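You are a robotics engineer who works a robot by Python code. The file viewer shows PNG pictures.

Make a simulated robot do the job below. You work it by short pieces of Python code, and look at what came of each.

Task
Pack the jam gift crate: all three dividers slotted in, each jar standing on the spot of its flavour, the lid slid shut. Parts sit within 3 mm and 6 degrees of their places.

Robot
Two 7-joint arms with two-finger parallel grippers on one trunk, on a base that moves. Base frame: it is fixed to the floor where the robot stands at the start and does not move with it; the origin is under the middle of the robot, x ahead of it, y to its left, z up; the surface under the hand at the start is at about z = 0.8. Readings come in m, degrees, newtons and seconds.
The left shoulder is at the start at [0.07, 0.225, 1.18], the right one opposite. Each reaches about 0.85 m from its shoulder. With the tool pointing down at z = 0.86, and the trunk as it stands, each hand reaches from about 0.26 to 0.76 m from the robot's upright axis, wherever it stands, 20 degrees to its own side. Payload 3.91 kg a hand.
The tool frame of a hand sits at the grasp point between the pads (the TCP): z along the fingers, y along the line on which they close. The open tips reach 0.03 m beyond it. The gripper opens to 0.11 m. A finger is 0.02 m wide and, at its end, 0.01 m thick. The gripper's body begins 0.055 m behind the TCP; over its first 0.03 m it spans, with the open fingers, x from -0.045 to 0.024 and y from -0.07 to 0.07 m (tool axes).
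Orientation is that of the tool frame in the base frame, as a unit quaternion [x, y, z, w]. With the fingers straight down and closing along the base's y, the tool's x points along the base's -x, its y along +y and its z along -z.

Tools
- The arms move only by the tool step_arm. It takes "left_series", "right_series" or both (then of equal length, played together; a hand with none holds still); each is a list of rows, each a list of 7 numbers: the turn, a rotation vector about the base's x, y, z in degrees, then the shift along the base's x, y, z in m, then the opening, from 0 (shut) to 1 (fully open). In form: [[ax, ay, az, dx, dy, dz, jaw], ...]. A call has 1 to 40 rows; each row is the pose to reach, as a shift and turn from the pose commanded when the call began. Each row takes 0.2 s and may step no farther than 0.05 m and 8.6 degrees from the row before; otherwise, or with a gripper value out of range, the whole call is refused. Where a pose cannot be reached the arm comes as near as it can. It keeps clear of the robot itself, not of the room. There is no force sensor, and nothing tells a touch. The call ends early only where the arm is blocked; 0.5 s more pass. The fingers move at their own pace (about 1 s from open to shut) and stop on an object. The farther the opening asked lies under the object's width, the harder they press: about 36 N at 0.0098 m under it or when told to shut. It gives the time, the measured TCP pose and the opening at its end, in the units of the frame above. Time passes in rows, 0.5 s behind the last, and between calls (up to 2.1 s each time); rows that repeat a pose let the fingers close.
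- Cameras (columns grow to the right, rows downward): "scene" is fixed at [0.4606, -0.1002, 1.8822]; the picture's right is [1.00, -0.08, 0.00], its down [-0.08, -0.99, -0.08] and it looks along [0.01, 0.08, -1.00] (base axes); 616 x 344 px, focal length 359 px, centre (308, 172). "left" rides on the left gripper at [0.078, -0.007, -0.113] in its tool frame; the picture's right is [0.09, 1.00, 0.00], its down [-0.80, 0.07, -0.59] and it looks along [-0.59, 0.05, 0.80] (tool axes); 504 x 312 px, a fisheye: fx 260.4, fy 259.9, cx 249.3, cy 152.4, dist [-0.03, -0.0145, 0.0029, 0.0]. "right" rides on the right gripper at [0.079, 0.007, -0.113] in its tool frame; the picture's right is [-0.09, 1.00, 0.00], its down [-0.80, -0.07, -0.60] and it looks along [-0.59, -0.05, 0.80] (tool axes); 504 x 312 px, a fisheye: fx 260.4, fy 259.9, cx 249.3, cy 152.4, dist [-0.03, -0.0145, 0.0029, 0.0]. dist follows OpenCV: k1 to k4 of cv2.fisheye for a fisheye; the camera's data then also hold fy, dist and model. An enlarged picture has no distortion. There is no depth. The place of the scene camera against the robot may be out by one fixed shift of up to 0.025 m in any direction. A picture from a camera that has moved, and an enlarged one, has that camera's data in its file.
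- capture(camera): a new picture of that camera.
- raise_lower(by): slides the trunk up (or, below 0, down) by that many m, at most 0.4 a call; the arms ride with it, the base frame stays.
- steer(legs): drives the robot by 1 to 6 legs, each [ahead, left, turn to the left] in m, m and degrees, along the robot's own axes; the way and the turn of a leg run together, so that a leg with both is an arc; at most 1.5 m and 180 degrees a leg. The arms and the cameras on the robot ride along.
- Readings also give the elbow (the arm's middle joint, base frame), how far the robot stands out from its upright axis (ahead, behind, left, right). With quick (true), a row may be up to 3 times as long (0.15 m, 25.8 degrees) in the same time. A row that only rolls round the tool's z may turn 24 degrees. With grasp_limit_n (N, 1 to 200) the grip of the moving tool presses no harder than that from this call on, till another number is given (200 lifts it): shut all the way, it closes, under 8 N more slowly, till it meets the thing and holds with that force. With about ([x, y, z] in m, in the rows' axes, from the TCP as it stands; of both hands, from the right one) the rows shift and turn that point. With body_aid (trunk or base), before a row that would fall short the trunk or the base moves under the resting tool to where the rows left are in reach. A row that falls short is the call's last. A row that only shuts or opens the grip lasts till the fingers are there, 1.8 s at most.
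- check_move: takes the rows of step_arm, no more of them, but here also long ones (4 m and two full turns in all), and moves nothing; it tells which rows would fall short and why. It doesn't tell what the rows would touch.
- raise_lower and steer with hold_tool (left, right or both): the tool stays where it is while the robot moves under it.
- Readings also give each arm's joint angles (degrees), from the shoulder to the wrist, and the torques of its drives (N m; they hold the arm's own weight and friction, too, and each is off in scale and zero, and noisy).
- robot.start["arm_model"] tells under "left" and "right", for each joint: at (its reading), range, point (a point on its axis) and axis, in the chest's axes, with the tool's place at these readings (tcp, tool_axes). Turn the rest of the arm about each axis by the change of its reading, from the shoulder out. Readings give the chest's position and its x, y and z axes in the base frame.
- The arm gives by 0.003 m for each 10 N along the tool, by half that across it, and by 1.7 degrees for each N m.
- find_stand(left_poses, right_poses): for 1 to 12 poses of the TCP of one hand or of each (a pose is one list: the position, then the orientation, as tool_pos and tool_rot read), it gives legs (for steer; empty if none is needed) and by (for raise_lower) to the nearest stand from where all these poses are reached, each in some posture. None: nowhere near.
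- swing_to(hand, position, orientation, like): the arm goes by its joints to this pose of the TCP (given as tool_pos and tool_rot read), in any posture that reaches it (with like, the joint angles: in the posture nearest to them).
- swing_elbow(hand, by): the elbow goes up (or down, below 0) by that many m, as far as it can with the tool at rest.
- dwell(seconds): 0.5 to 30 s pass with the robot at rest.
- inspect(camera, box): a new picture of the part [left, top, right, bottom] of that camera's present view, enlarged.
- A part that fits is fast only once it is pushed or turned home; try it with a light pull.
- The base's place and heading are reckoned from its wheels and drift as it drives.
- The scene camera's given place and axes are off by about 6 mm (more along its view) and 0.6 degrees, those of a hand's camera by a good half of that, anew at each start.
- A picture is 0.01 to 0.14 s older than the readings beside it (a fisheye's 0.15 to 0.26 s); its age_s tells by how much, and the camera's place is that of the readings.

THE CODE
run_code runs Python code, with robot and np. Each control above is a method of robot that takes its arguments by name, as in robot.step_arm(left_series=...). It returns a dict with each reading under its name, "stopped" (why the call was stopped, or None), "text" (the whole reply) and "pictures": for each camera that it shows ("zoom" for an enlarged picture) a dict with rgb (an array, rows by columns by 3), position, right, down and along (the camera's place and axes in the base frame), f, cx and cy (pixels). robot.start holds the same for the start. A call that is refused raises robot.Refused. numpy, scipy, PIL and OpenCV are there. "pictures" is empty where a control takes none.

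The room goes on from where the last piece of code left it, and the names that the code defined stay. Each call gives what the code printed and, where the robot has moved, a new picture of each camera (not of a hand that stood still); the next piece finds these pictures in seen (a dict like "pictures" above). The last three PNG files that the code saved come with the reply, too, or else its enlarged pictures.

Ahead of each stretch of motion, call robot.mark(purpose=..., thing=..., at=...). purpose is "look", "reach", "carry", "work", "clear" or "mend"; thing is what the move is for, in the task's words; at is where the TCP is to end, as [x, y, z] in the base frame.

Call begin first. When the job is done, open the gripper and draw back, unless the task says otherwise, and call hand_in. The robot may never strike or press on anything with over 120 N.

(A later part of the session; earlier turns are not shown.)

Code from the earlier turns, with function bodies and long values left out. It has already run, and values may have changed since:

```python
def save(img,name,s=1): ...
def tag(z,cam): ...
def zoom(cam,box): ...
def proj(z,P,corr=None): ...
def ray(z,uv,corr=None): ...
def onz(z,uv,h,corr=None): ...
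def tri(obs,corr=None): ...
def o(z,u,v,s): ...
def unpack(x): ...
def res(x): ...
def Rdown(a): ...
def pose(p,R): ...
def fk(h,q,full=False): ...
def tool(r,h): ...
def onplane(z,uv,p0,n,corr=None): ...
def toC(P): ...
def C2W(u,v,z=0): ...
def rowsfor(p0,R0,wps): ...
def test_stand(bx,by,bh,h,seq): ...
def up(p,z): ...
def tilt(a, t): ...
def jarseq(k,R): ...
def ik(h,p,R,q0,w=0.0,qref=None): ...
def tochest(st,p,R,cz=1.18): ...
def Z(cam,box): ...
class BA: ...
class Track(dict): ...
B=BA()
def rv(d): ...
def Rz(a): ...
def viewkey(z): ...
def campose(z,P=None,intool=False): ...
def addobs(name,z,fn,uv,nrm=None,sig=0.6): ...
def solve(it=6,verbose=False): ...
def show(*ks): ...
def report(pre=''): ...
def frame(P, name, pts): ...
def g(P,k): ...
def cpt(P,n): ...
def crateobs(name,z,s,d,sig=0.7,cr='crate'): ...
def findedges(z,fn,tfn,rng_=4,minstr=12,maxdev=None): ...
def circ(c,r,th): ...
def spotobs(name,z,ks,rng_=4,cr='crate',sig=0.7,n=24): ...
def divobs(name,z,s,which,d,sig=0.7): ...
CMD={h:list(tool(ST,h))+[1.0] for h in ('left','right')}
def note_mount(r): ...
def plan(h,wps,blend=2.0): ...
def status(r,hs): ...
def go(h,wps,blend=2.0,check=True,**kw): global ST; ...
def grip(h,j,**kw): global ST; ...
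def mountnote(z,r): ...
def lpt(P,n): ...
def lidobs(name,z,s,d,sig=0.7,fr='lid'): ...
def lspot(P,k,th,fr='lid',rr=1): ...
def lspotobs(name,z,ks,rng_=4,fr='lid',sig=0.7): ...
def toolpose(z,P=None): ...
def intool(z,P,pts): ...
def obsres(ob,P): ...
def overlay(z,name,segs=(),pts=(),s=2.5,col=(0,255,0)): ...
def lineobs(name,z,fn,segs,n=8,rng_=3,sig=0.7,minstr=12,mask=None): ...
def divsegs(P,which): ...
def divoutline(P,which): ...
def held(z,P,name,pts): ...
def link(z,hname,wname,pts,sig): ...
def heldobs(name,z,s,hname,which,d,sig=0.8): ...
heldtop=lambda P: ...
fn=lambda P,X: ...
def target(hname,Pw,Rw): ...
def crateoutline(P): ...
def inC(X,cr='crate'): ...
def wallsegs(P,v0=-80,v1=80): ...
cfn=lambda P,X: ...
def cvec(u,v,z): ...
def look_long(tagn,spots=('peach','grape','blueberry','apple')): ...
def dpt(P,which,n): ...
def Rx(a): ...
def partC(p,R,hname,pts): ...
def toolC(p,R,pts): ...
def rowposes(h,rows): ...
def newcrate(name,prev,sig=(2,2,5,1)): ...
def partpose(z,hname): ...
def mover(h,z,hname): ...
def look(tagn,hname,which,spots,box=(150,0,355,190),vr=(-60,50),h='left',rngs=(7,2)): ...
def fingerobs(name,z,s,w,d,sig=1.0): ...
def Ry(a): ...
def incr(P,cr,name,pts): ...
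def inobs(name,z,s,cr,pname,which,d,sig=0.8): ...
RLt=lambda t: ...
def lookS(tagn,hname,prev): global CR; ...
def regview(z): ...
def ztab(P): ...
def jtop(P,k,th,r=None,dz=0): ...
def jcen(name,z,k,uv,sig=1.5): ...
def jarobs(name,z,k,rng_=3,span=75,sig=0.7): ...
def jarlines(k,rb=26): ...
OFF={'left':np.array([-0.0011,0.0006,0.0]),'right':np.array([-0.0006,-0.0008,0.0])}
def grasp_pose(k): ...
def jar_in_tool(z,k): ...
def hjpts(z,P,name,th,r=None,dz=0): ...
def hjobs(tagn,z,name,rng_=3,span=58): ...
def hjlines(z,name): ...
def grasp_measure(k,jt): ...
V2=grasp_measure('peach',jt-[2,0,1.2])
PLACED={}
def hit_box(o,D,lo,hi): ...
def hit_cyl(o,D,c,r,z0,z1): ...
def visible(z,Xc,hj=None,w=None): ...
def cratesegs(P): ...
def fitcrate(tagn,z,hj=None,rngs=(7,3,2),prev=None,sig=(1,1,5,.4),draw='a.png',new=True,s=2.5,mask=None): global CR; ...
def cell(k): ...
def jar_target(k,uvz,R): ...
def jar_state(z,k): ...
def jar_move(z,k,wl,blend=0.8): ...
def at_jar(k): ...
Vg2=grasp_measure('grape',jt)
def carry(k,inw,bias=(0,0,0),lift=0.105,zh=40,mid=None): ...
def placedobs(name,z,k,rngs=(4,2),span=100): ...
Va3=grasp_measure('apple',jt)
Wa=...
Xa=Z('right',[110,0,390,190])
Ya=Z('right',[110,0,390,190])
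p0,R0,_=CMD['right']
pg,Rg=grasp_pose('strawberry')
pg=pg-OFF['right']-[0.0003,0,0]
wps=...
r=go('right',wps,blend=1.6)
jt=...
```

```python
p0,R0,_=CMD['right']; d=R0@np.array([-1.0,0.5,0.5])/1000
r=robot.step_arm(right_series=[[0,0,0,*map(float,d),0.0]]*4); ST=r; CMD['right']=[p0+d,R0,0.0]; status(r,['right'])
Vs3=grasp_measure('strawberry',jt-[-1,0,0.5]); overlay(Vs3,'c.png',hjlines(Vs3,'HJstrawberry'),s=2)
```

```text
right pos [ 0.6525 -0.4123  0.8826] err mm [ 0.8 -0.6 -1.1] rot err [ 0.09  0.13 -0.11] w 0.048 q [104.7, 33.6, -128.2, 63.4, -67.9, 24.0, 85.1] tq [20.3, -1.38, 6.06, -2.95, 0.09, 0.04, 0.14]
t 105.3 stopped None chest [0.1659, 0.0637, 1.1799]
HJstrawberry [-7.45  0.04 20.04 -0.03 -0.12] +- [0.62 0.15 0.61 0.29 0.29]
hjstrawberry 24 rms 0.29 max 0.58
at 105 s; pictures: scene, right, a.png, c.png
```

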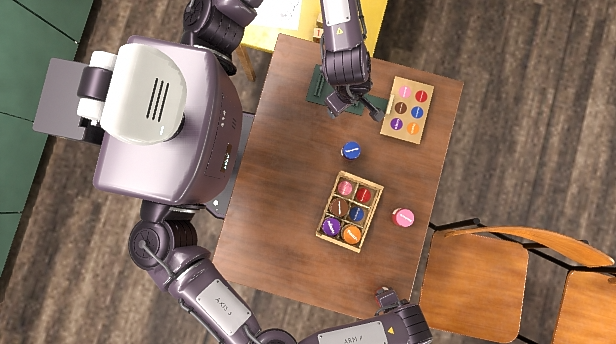

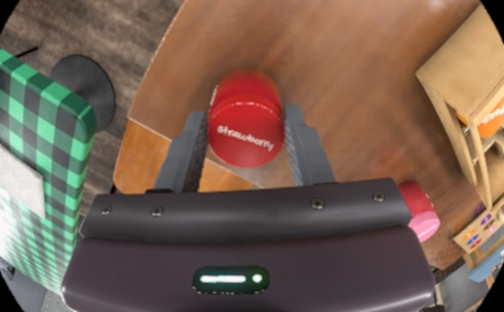

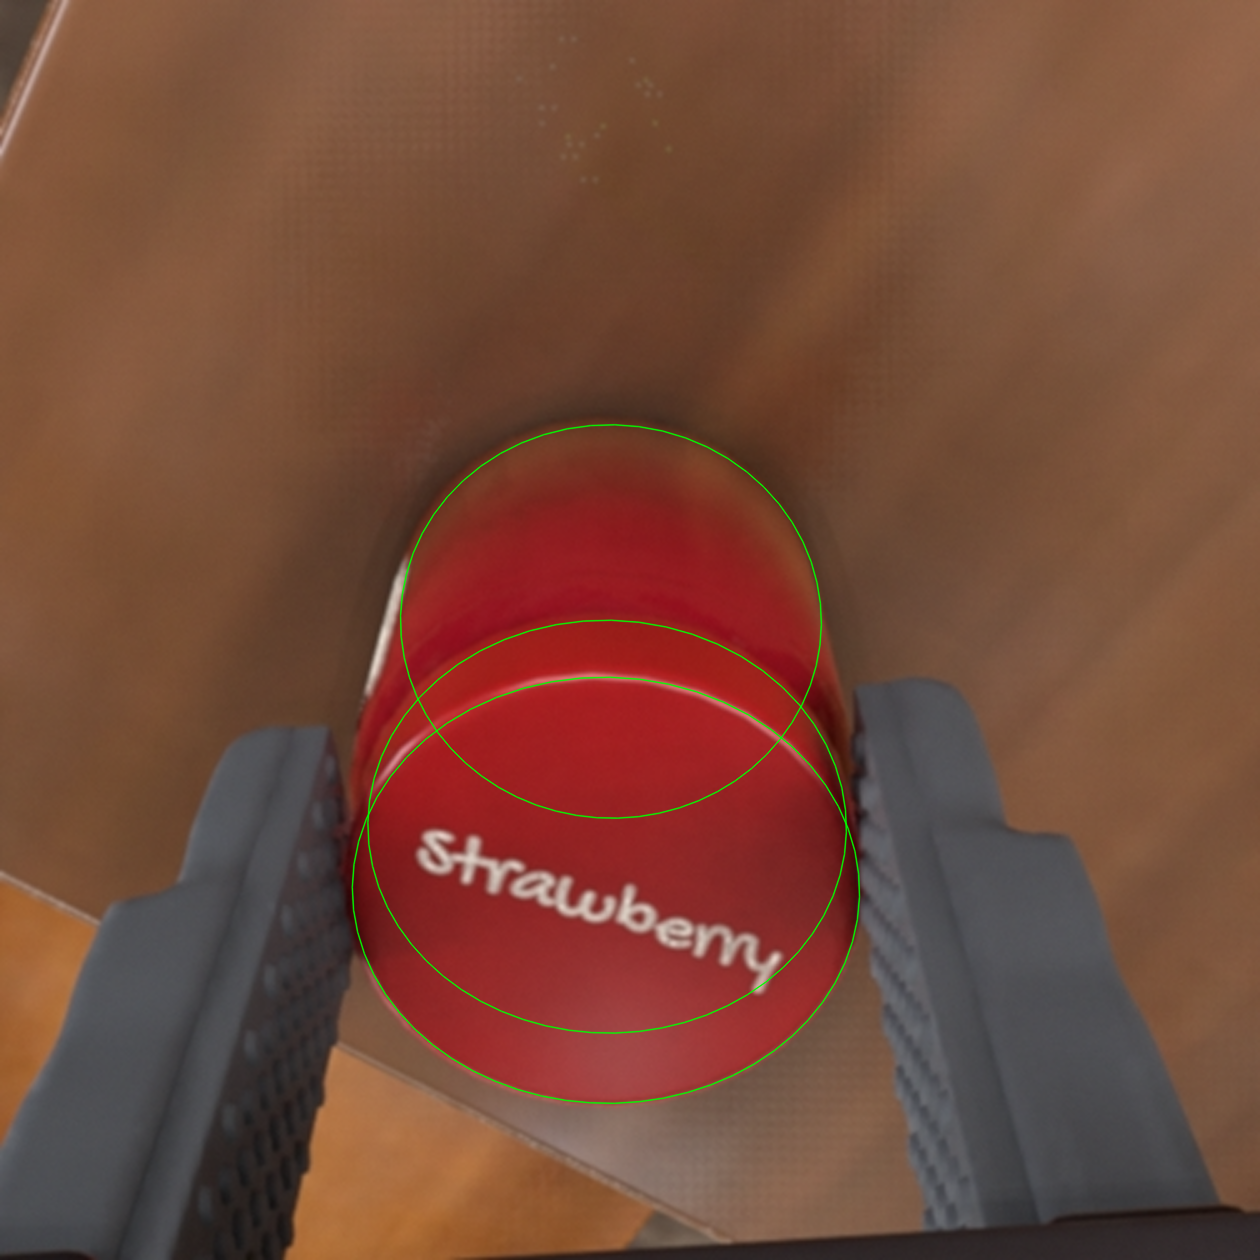

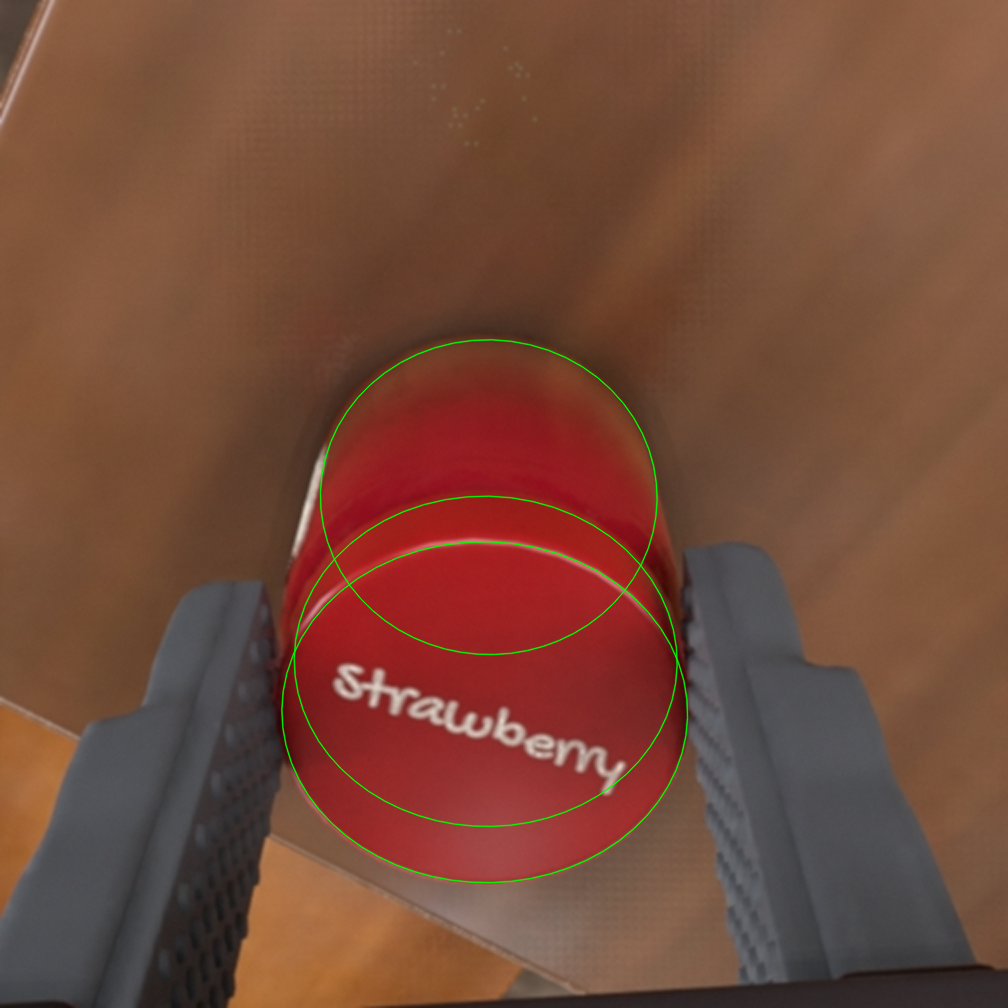

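```python
B.add('rh',23.6,0.6)
def ridge(z,fn,tfn,rng_=5):
    uv,n,ok,prof=findedges(z,fn,tfn,rng_,0); uv0=proj(z,fn(B.v)); ss=np.arange(-rng_-1,rng_+1.01,0.25); L=prof.min(2)
    c=L[:,8:-8]-0.5*(L[:,:-16]+L[:,16:]); s2=ss[8:-8]; i=c.argmax(1); ok=(c.max(1)>4)&(i>0)&(i<len(s2)-1)
    return uv0+n*s2[i][:,None],n,ok
def hjridge(tagn,z,name,rng_=7):
    th=np.radians(np.linspace(-40,40,14)); mk=lambda th:(lambda P:hjpts(z,P,name,th,g(P,'rh')))
    uv,nn,ok=ridge(z,mk(th),mk(th+.01),rng_)
    if ok.sum()>4: addobs(tagn,z,mk(th[ok]),uv[ok],nn[ok],0.7)
for k,z in (('peach',V2),('grape',Vg2),('apple',Va3),('strawberry',Vs3)): hjridge('hr'+k,z,'HJ'+k)
solve(3); show('rh','rc',*['HJ'+k for k in('peach','grape','apple','strawberry')]); report('hr')
r=carry('strawberry',(-1,-1),bias=(-0.0008,-0.0005,0),lift=0.107)
if r:
    Ws=Z('right',[100,0,400,190]); fitcrate('Ws',Ws,'HJstrawberry'); jar_state(Ws,'strawberry')
    z=Z('right',[170,20,330,190]); overlay(z,'b.png',hjlines(z,'HJstrawberry'),s=2)
```

```text
rh [23.66] +- [0.16]
rc [24.14] +- [0.04]
HJpeach [ 7.13 -0.15 17.87 -0.46 -0.27] +- [0.37 0.1  0.42 0.23 0.26]
HJgrape [ 4.43 -0.18 19.43 -0.63  0.06] +- [0.38 0.1  0.42 0.23 0.26]
HJapple [-1.25 -0.2  21.47 -0.6   0.19] +- [0.4  0.13 0.43 0.22 0.26]
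HJstrawberry [-6.29 -0.11 18.92 -0.63 -0.32] +- [0.42 0.13 0.43 0.22 0.25]
hr1 16 rms 0.32 max 0.74
hrpeach 14 rms 0.80 max 1.81
hrgrape 14 rms 0.85 max 1.55
hrapple 14 rms 0.48 max 1.06
hrstrawberry 14 rms 0.55 max 1.30
19 rows
right pos [ 0.6191 -0.1119  0.9298] err mm [-0.5  1.9  0.4] rot err [ 0.11  0.02 -0.11] w 0.048 q [113.4, 14.7, -118.0, 93.4, -66.8, 21.1, 132.3] tq [18.07, 1.22, 7.58, -3.43, 0.05, -0.02, 0.05]
t 109.4 stopped None chest [0.166, 0.0644, 1.1803]
cfWs 91 rms 0.44 max 1.56
crateWs [ 573.61 -152.02  806.52  -25.53] +- [0.33 0.59 0.47 0.08]
n_right_0.5426_-0.1324_1.0435 [ 1.45 -0.25 -0.34 -0.02 -0.1  -0.02] +- [0.38 0.58 0.32 0.08 0.07 0.07]
jar bottom rel cell [-0.86  0.83 40.4 ] top [ -0.5    0.   104.87] 
finger back corners
 [[55.3 38.9 94.6]
 [41.8 25.4 94.6]
 [ 8.2 86.  94.8]
 [-5.3 72.6 94.8]]
at 109 s; pictures: scene, right, a.png, b.png
```

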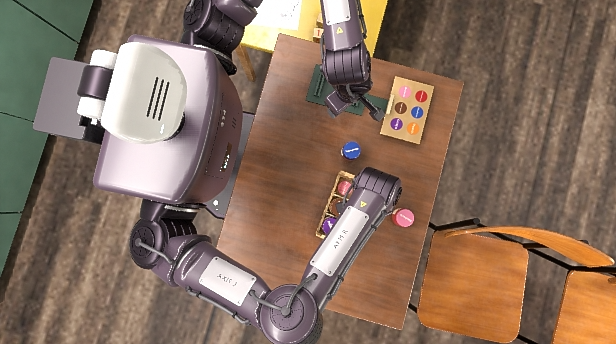

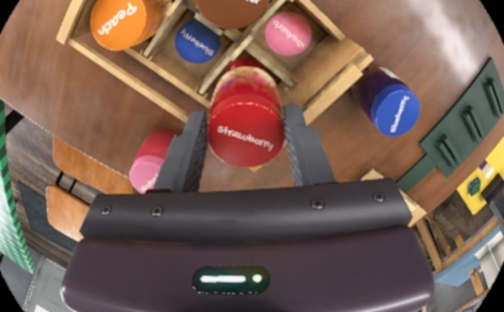

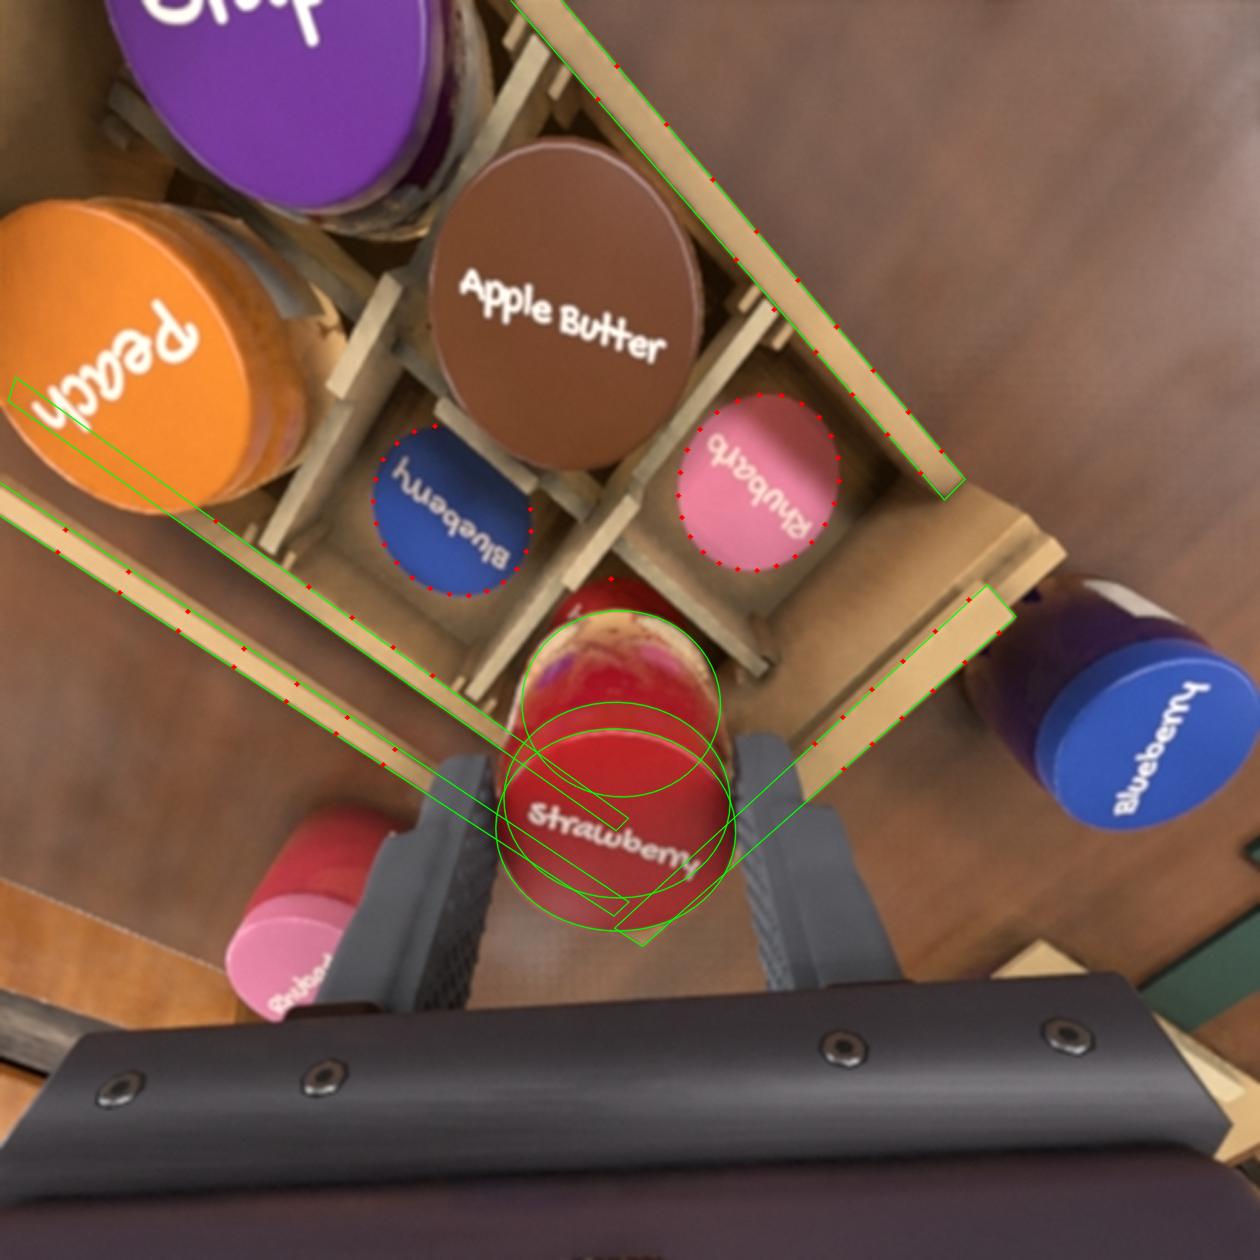

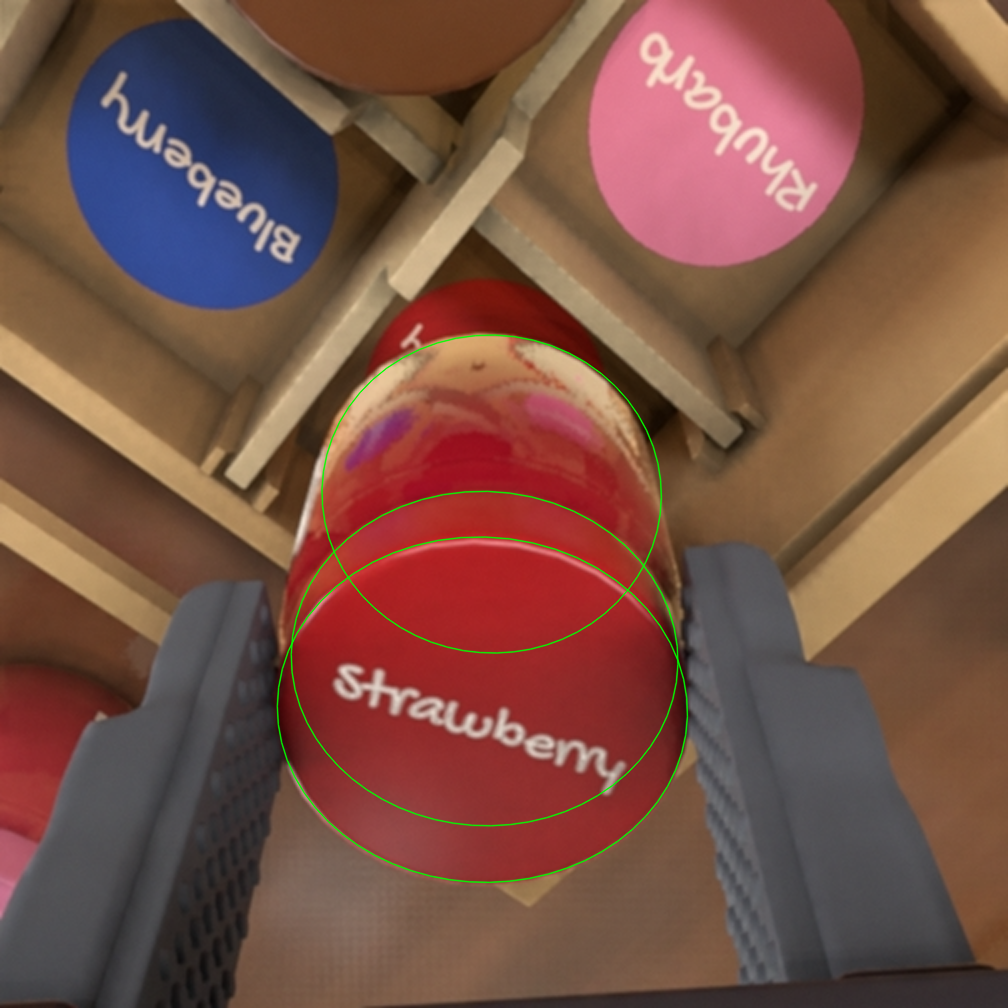

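```python
for k in B.sg:
    if k.startswith('HJ'): B.sg[k][3]=0.03
solve(2); jar_state(Ws,'strawberry')
r=jar_move(Ws,'strawberry',[(-0.9,-0.8,37,0.004,0.8),(-0.9,-0.8,28,0.005)])
Xs=Z('right',[100,0,400,190]); fitcrate('Xs',Xs,'HJstrawberry'); jar_state(Xs,'strawberry')
```

```text
jar bottom rel cell [-0.42  0.43 40.35] top [ -0.55   0.1  104.83] 
finger back corners
 [[55.3 38.9 94.6]
 [41.8 25.5 94.6]
 [ 8.1 86.  94.7]
 [-5.3 72.6 94.7]]
4 rows
right pos [ 0.6188 -0.1138  0.918 ] err mm [0.1 0.9 1. ] rot err [ 0.11  0.02 -0.11] w 0.048 q [112.1, 14.8, -118.5, 93.4, -66.1, 19.8, 132.3] tq [17.75, 1.81, 7.41, -3.51, 0.09, -0.04, 0.03]
t 111.1 stopped None chest [0.1659, 0.0644, 1.1803]
cfXs 90 rms 0.44 max 1.57
crateXs [ 573.8  -151.73  806.54  -25.54] +- [0.33 0.59 0.47 0.08]
n_right_0.5422_-0.1323_1.0309 [ 0.77 -0.63 -0.49 -0.01 -0.06 -0.01] +- [0.37 0.58 0.3  0.08 0.07 0.07]
jar bottom rel cell [-0.91 -0.61 27.73] top [-1.14 -0.95 92.22] 
finger back corners
 [[54.7 37.8 82.1]
 [41.2 24.4 82. ]
 [ 7.6 85.  82.1]
 [-5.9 71.5 82.1]]
at 111 s; pictures: scene, right, a.png
```

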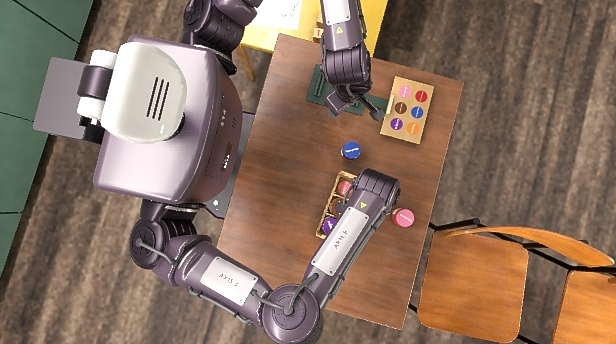

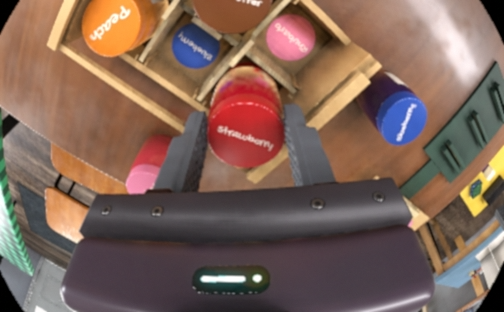

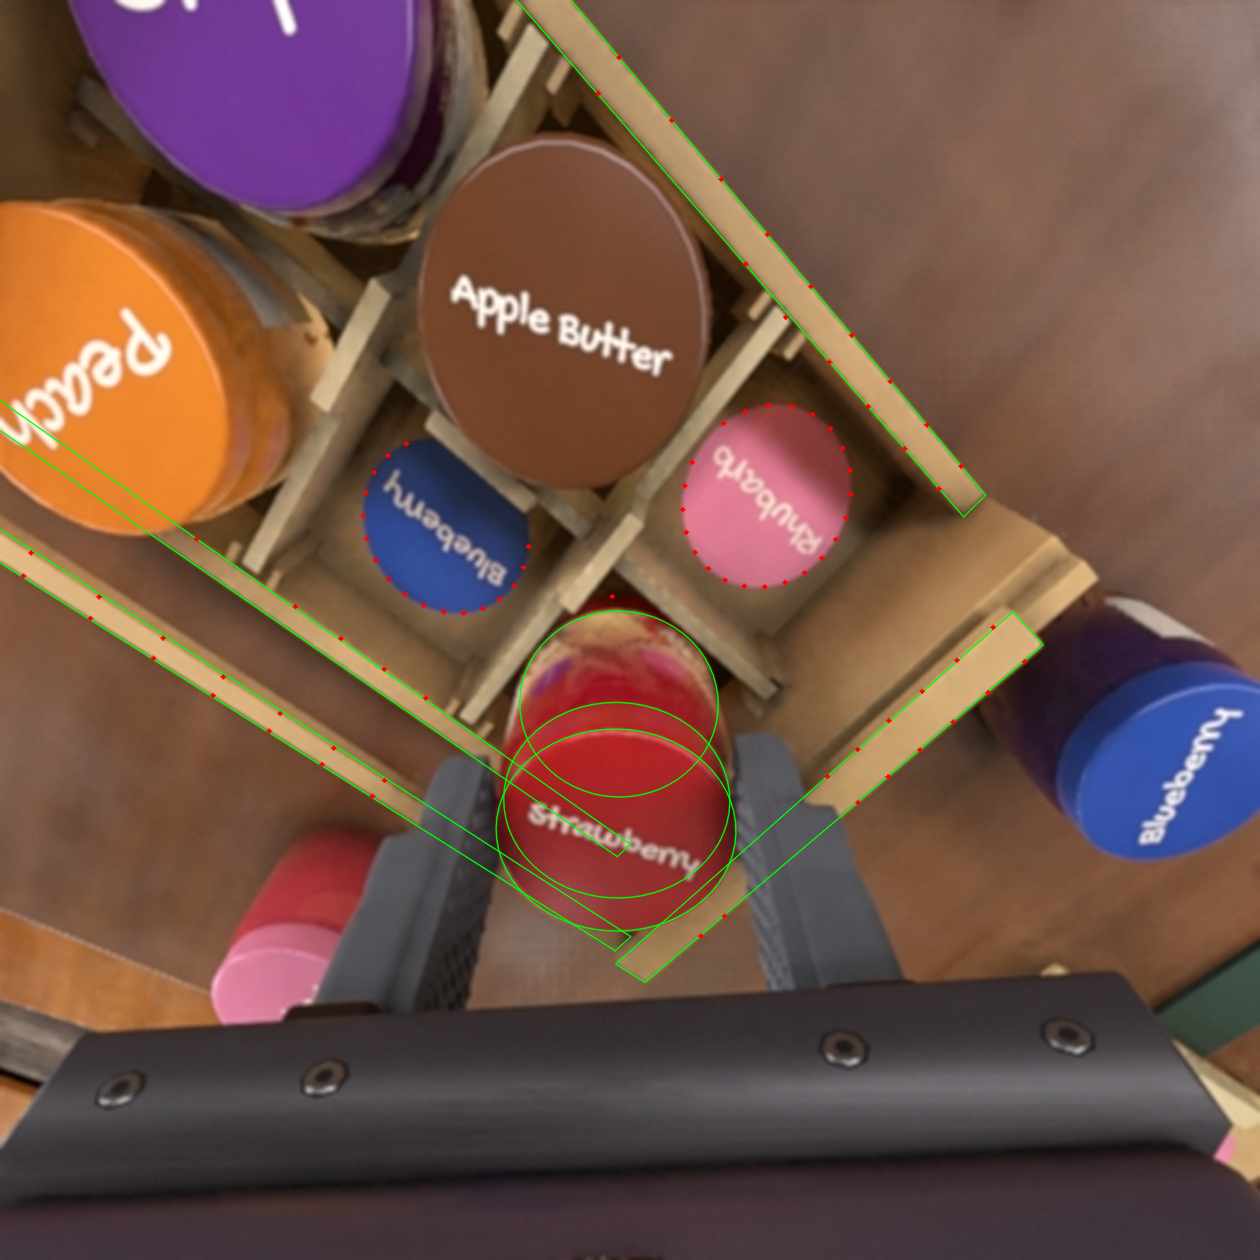

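```python
r=jar_move(Xs,'strawberry',[(-0.9,-0.6,22,0.004),(-0.9,-0.3,5,0.008),(-0.9,-0.3,0.2,0.004)])
Ys=Z('right',[100,0,400,190]); fitcrate('Ys',Ys,'HJstrawberry'); jar_state(Ys,'strawberry')
```

```text
6 rows
right pos [ 0.6185 -0.1146  0.8901] err mm [-0.3 -0.2  0.6] rot err [0.11 0.02 0.  ] w 0.048 q [108.8, 14.5, -119.6, 92.5, -64.3, 17.1, 131.9] tq [18.23, 1.7, 7.56, -2.96, -0.05, -0.03, 0.05]
t 112.5 stopped None chest [0.1659, 0.0645, 1.1803]
cfYs 83 rms 0.45 max 1.62
crateYs [ 573.73 -152.07  806.5   -25.58] +- [0.33 0.58 0.47 0.08]
n_right_0.5424_-0.1346_1.0033 [ 0.07  0.21  0.47 -0.01 -0.04 -0.  ] +- [0.37 0.58 0.28 0.08 0.07 0.07]
jar bottom rel cell [-0.93 -1.68  1.14] top [-1.11 -2.08 65.66] 
finger back corners
 [[54.7 36.7 55.4]
 [41.3 23.3 55.4]
 [ 7.6 83.9 55.6]
 [-5.9 70.4 55.6]]
at 113 s; pictures: scene, right, a.png
```

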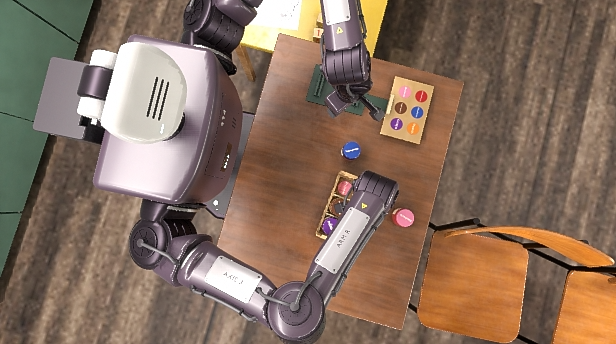

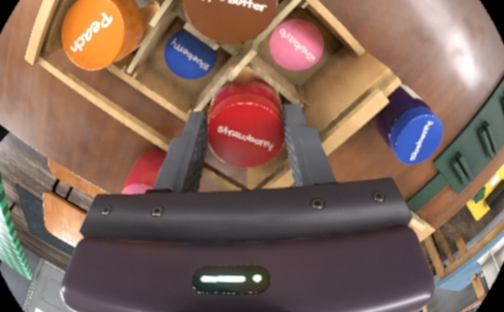

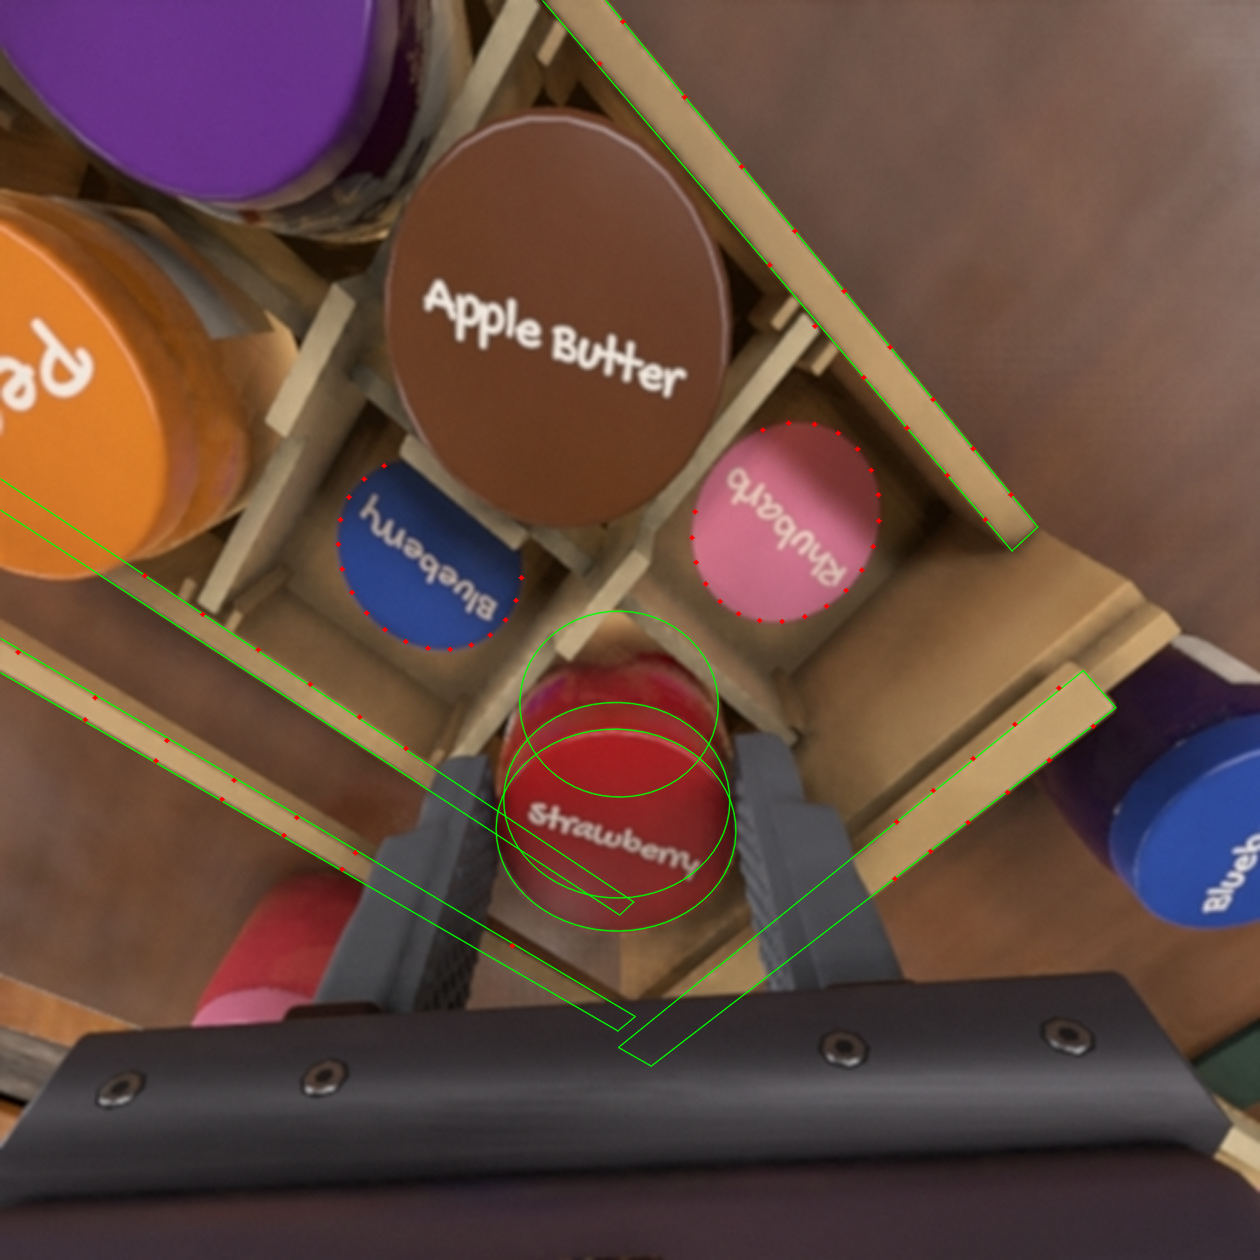

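```python
r=jar_move(Ys,'strawberry',[(-0.4,-0.3,0.8,0.002,1.0),(-0.4,-0.3,0.0,0.002,0.6)],blend=0.4)
Zs=Z('right',[100,0,400,190]); fitcrate('Zs',Zs,'HJstrawberry',draw=None); b,c=jar_state(Zs,'strawberry')
```

```text
2 rows
right pos [ 0.6189 -0.1141  0.8883] err mm [-1.  -0.7 -0.1] rot err [-0.02  0.11  0.  ] w 0.048 q [108.6, 14.2, -119.7, 92.1, -64.3, 17.0, 131.9] tq [17.86, 0.62, 7.77, -3.05, -0.01, -0.03, 0.08]
t 113.4 stopped None chest [0.1658, 0.0643, 1.1803]
cfZs 80 rms 0.42 max 1.64
crateZs [ 573.56 -152.24  806.51  -25.56] +- [0.33 0.58 0.46 0.08]
n_right_0.5426_-0.1342_1.0021 [ 1.23 -0.43 -0.48 -0.01 -0.06  0.  ] +- [0.37 0.58 0.27 0.08 0.07 0.07]
jar bottom rel cell [ 0.19 -1.36 -1.26] top [ 0.1  -1.66 63.28] 
finger back corners
 [[55.9 37.1 53.1]
 [42.4 23.7 53.1]
 [ 8.8 84.2 53.2]
 [-4.7 70.8 53.3]]
at 113 s; pictures: scene, 261_zoom.png
```

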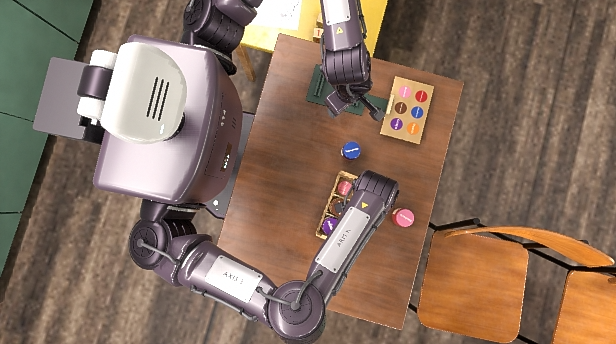

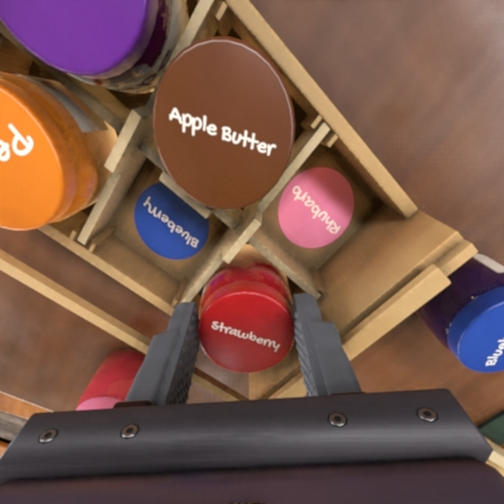

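```python
PLACED['strawberry']=cell('strawberry')+[0.1,-1.5]
robot.mark(purpose='clear',thing='strawberry jar',at=[float(v) for v in CMD['right'][0]+[0,0,0.06]])
r=grip('right',0.468)
p0,R0,_=CMD['right']; ax=-R0[:,0]
pg,Rg=grasp_pose('rhubarb'); pg=pg-OFF['right']-[0.0005,0,0]
robot.mark(purpose='reach',thing='rhubarb jar',at=[float(v) for v in pg])
wps=[(p0-0.003*ax+[0,0,0.006],None,None,0.005),(p0-0.005*ax+[0,0,0.03],None,None,0.015),(p0-0.006*ax+[0,0,0.06],None,None,0.025),(pg+[-0.01,0.005,0.058],Rg,0.68,0.035),(pg+[0,0,0.03],None,None,0.025),(pg,None,None,0.018)]
r=go('right',wps,blend=1.5)
if r: Vr,jt=at_jar('rhubarb')
```

```text
right pos [ 0.62   -0.1137  0.8896] err mm [ 0.1 -0.3  1.2] rot err [-0.02  0.11  0.  ] w 0.0512 q [108.6, 14.0, -119.6, 92.0, -64.4, 17.1, 131.9] tq [17.59, 1.41, 6.78, -2.69, 0.04, 0.01, 0.04]
t 114.4 stopped None chest [0.1658, 0.0645, 1.1803]
13 rows
right pos [ 0.7264 -0.1857  0.885 ] err mm [0.7 0.1 0.9] rot err [ 0.15  0.29 -0.12] w 0.0749 q [103.2, 4.6, -127.6, 57.2, -65.0, 30.5, 94.9] tq [21.56, 0.89, 5.34, -3.99, -0.08, -0.14, 0.12]
t 117.5 stopped None chest [0.1658, 0.0638, 1.1785]
jatrhubarb 20 rms 0.15 max 0.44
jar in tool [-3.7376  0.6799 18.0477] want -4.0 18.945461569718304
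at 118 s; pictures: scene, right, a.png
```

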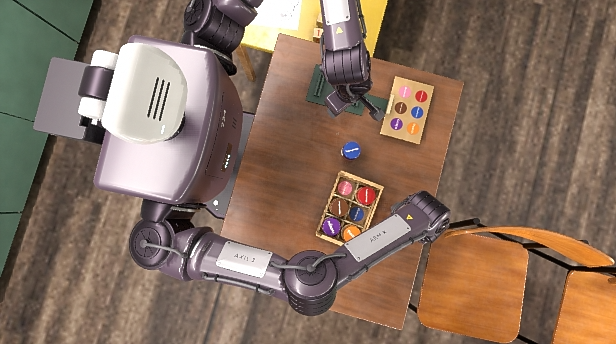

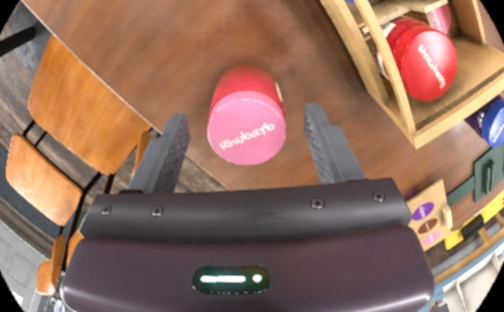

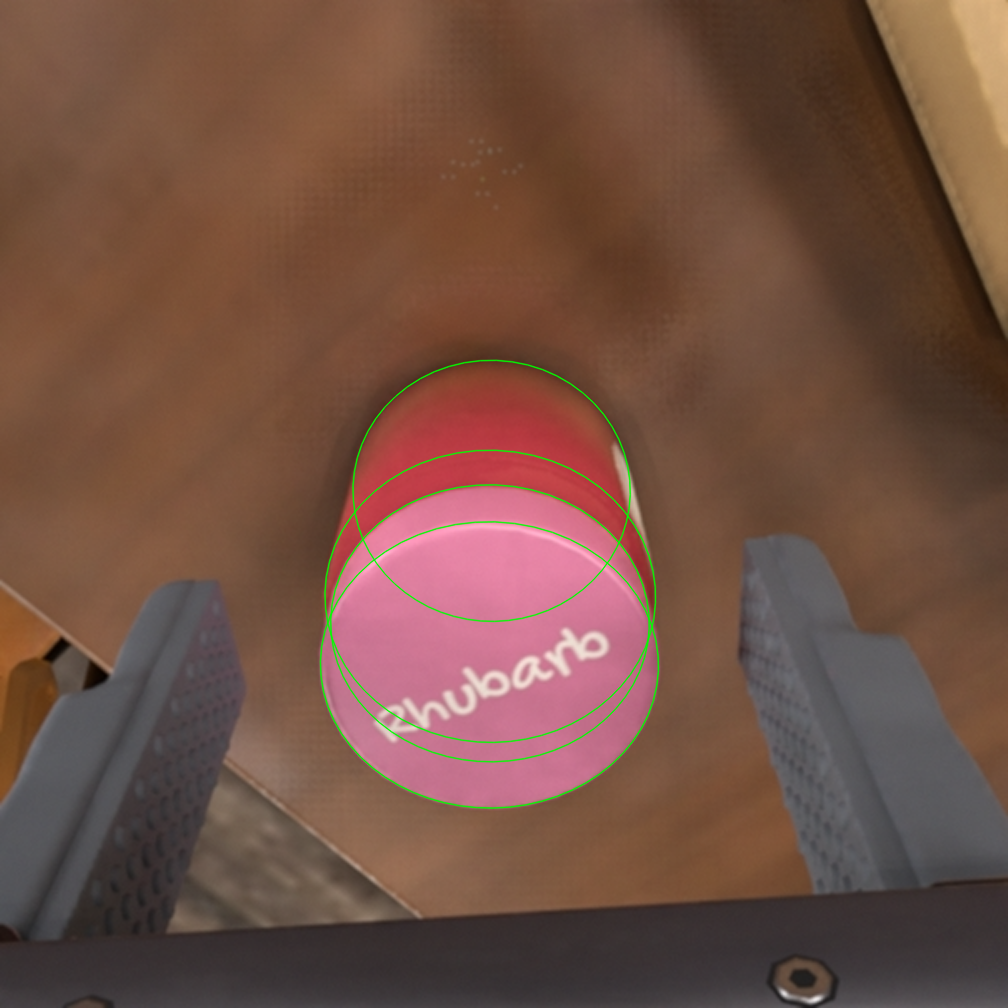

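```python
r=grip('right',0.0); Vr3=grasp_measure('rhubarb',jt); B.sg['HJrhubarb'][3]=0.03; hjridge('hrrhubarb',Vr3,'HJrhubarb'); solve(2); show('HJrhubarb')
r=carry('rhubarb',(-1,-1),bias=(-0.0003,-0.0005,0),lift=0.108)
if r:
    Wr=Z('right',[100,0,400,190]); fitcrate('Wr',Wr,'HJrhubarb'); jar_state(Wr,'rhubarb')
    z=Z('right',[170,20,330,190]); overlay(z,'b.png',hjlines(z,'HJrhubarb'),s=2)
```

```text
right pos [ 0.727  -0.1852  0.8844] err mm [1.3 0.6 0.3] rot err [-0.08 -0.14 -0.26] w 0.0484 q [103.4, 4.9, -127.3, 57.8, -64.9, 29.7, 95.3] tq [19.96, 0.02, 5.17, -3.93, 0.07, 0.26, 0.03]
t 118.8 stopped None chest [0.1657, 0.0636, 1.1785]
HJrhubarb [-4.08  0.07 18.18 -0.01 -0.  ] +- [0.6  0.15 0.6  0.29 0.29]
hjrhubarb 24 rms 0.12 max 0.24
HJrhubarb [-4.65 -0.12 18.7  -0.01  0.29] +- [0.4  0.12 0.41 0.03 0.25]
16 rows
right pos [ 0.5671 -0.0895  0.9295] err mm [-0.6 -0.3  0.1] rot err [ 0.    0.   -0.26] w 0.0484 q [115.8, 16.8, -116.4, 106.3, -65.5, 18.4, 127.7] tq [16.83, 1.93, 7.54, -3.08, 0.0, -0.02, 0.04]
t 122.5 stopped None chest [0.1651, 0.0648, 1.1788]
cfWr 60 rms 0.48 max 1.59
crateWr [ 573.73 -151.93  806.6   -25.57] +- [0.34 0.59 0.44 0.08]
n_right_0.4971_-0.1266_1.0426 [ 1.4  -0.93 -0.95 -0.01 -0.03  0.01] +- [0.37 0.58 0.32 0.08 0.08 0.07]
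jar bottom rel cell [-0.4  -2.42 39.02] top [ -0.32  -2.07 103.58] 
finger back corners
 [[  0.9  45.4  93.4]
 [ -8.6  29.   93.4]
 [-57.   79.1  93.2]
 [-66.6  62.6  93.2]]
at 122 s; pictures: scene, right, a.png, b.png
```

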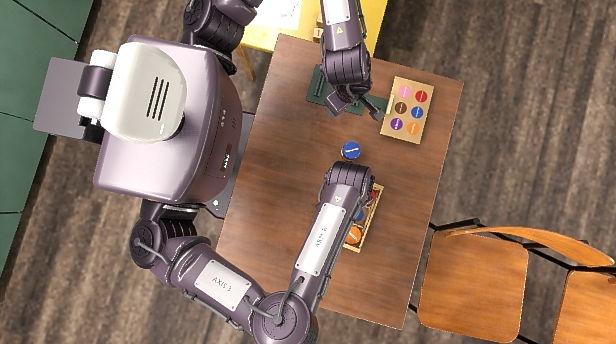

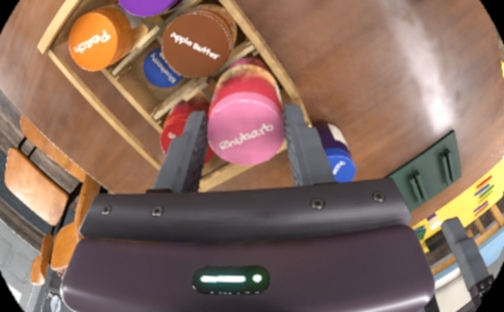

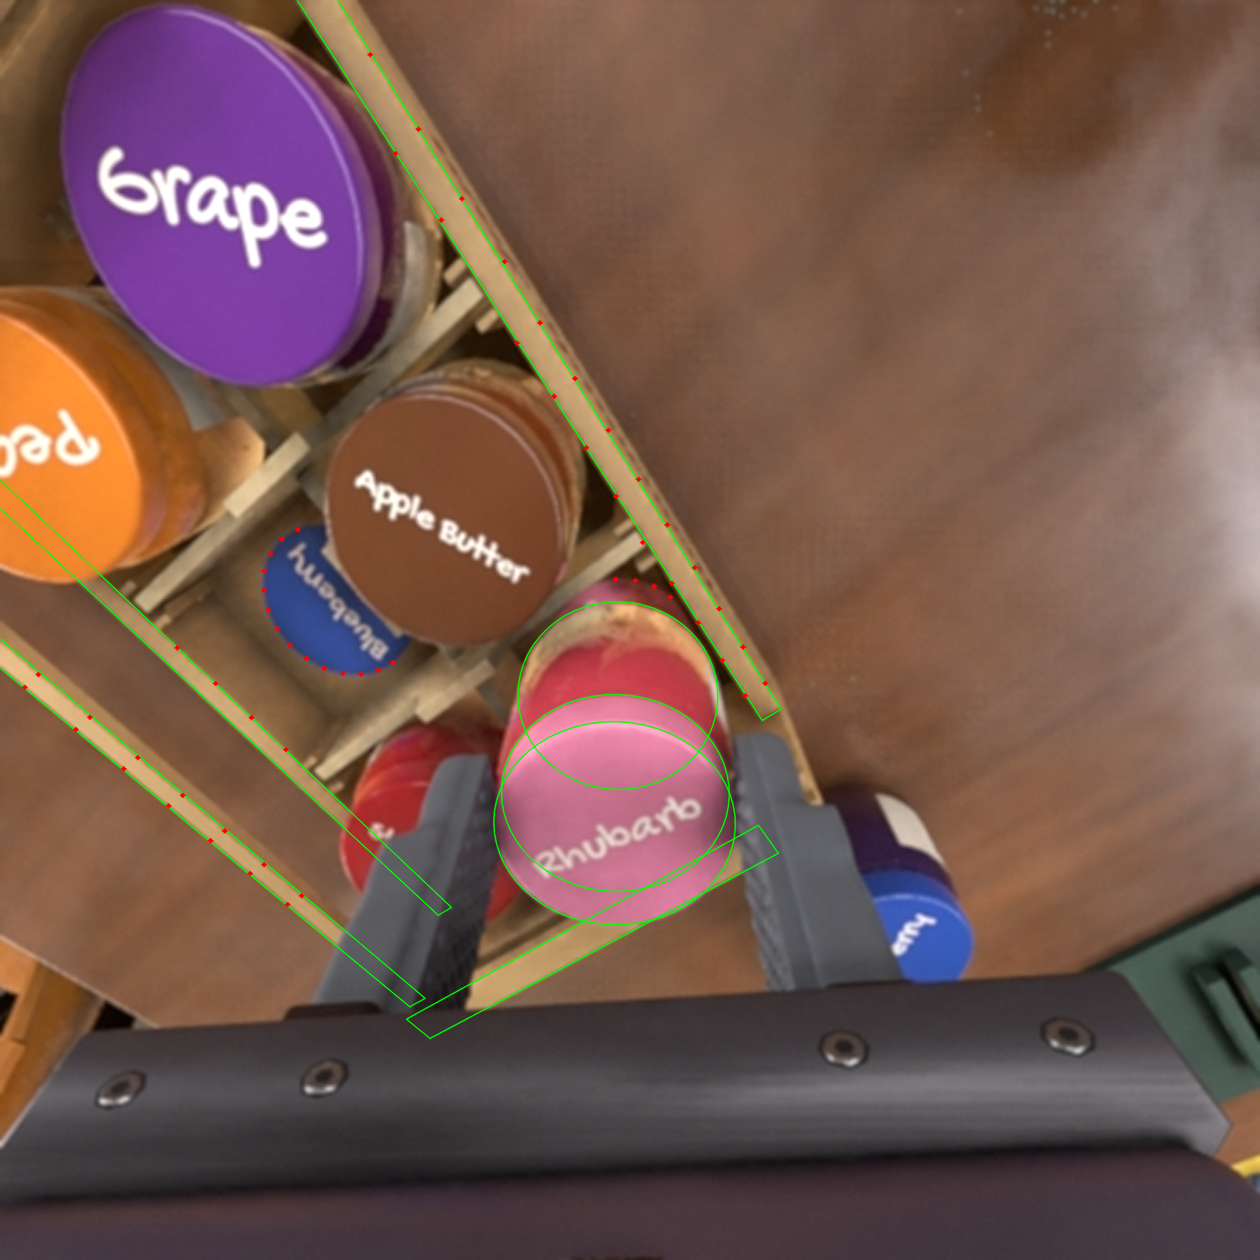

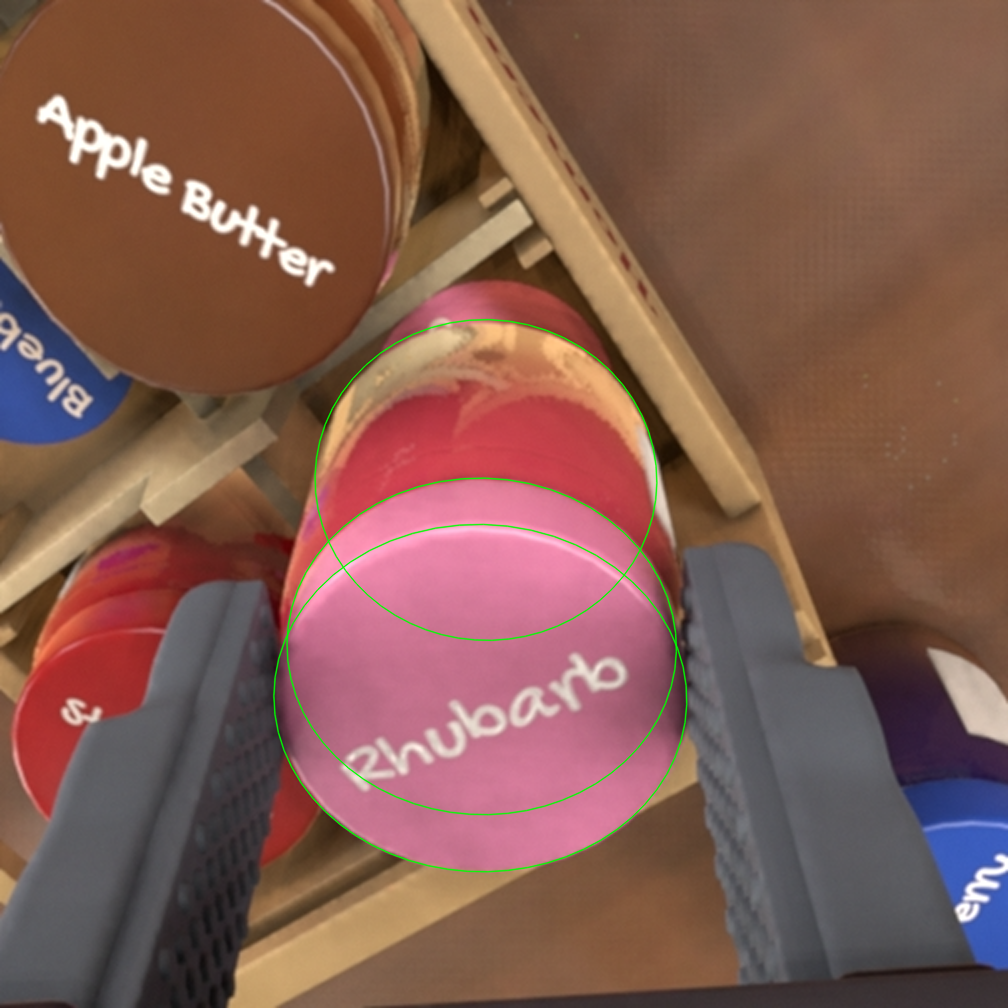

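```python
r=jar_move(Wr,'rhubarb',[(-0.3,0.0,38,0.003,1.0),(-0.3,0,28,0.006),(-0.3,0,5,0.009),(-0.3,0,0.0,0.004)])
Yr=Z('right',[100,0,400,190]); fitcrate('Yr',Yr,'HJrhubarb'); jar_state(Yr,'rhubarb')
```

```text
8 rows
right pos [ 0.5679 -0.0867  0.8905] err mm [-0.9  0.4  0.2] rot err [-0.11 -0.03 -0.12] w 0.0484 q [110.9, 15.1, -118.5, 104.2, -63.2, 13.9, 127.2] tq [16.8, 1.34, 7.43, -2.6, 0.09, 0.03, 0.02]
t 124.3 stopped None chest [0.1651, 0.0647, 1.1788]
cfYr 43 rms 0.46 max 1.19
crateYr [ 573.54 -152.37  806.55  -25.49] +- [0.34 0.59 0.44 0.09]
n_right_0.4994_-0.1260_1.0035 [ 1.1  -0.18  0.75 -0.01 -0.03 -0.04] +- [0.36 0.58 0.31 0.08 0.08 0.07]
jar bottom rel cell [0.8 0.3 1.7] top [ 0.89  0.63 66.26] 
finger back corners
 [[  2.1  48.1  56. ]
 [ -7.5  31.7  56. ]
 [-55.8  81.8  55.9]
 [-65.4  65.4  55.9]]
at 124 s; pictures: scene, right, a.png
```

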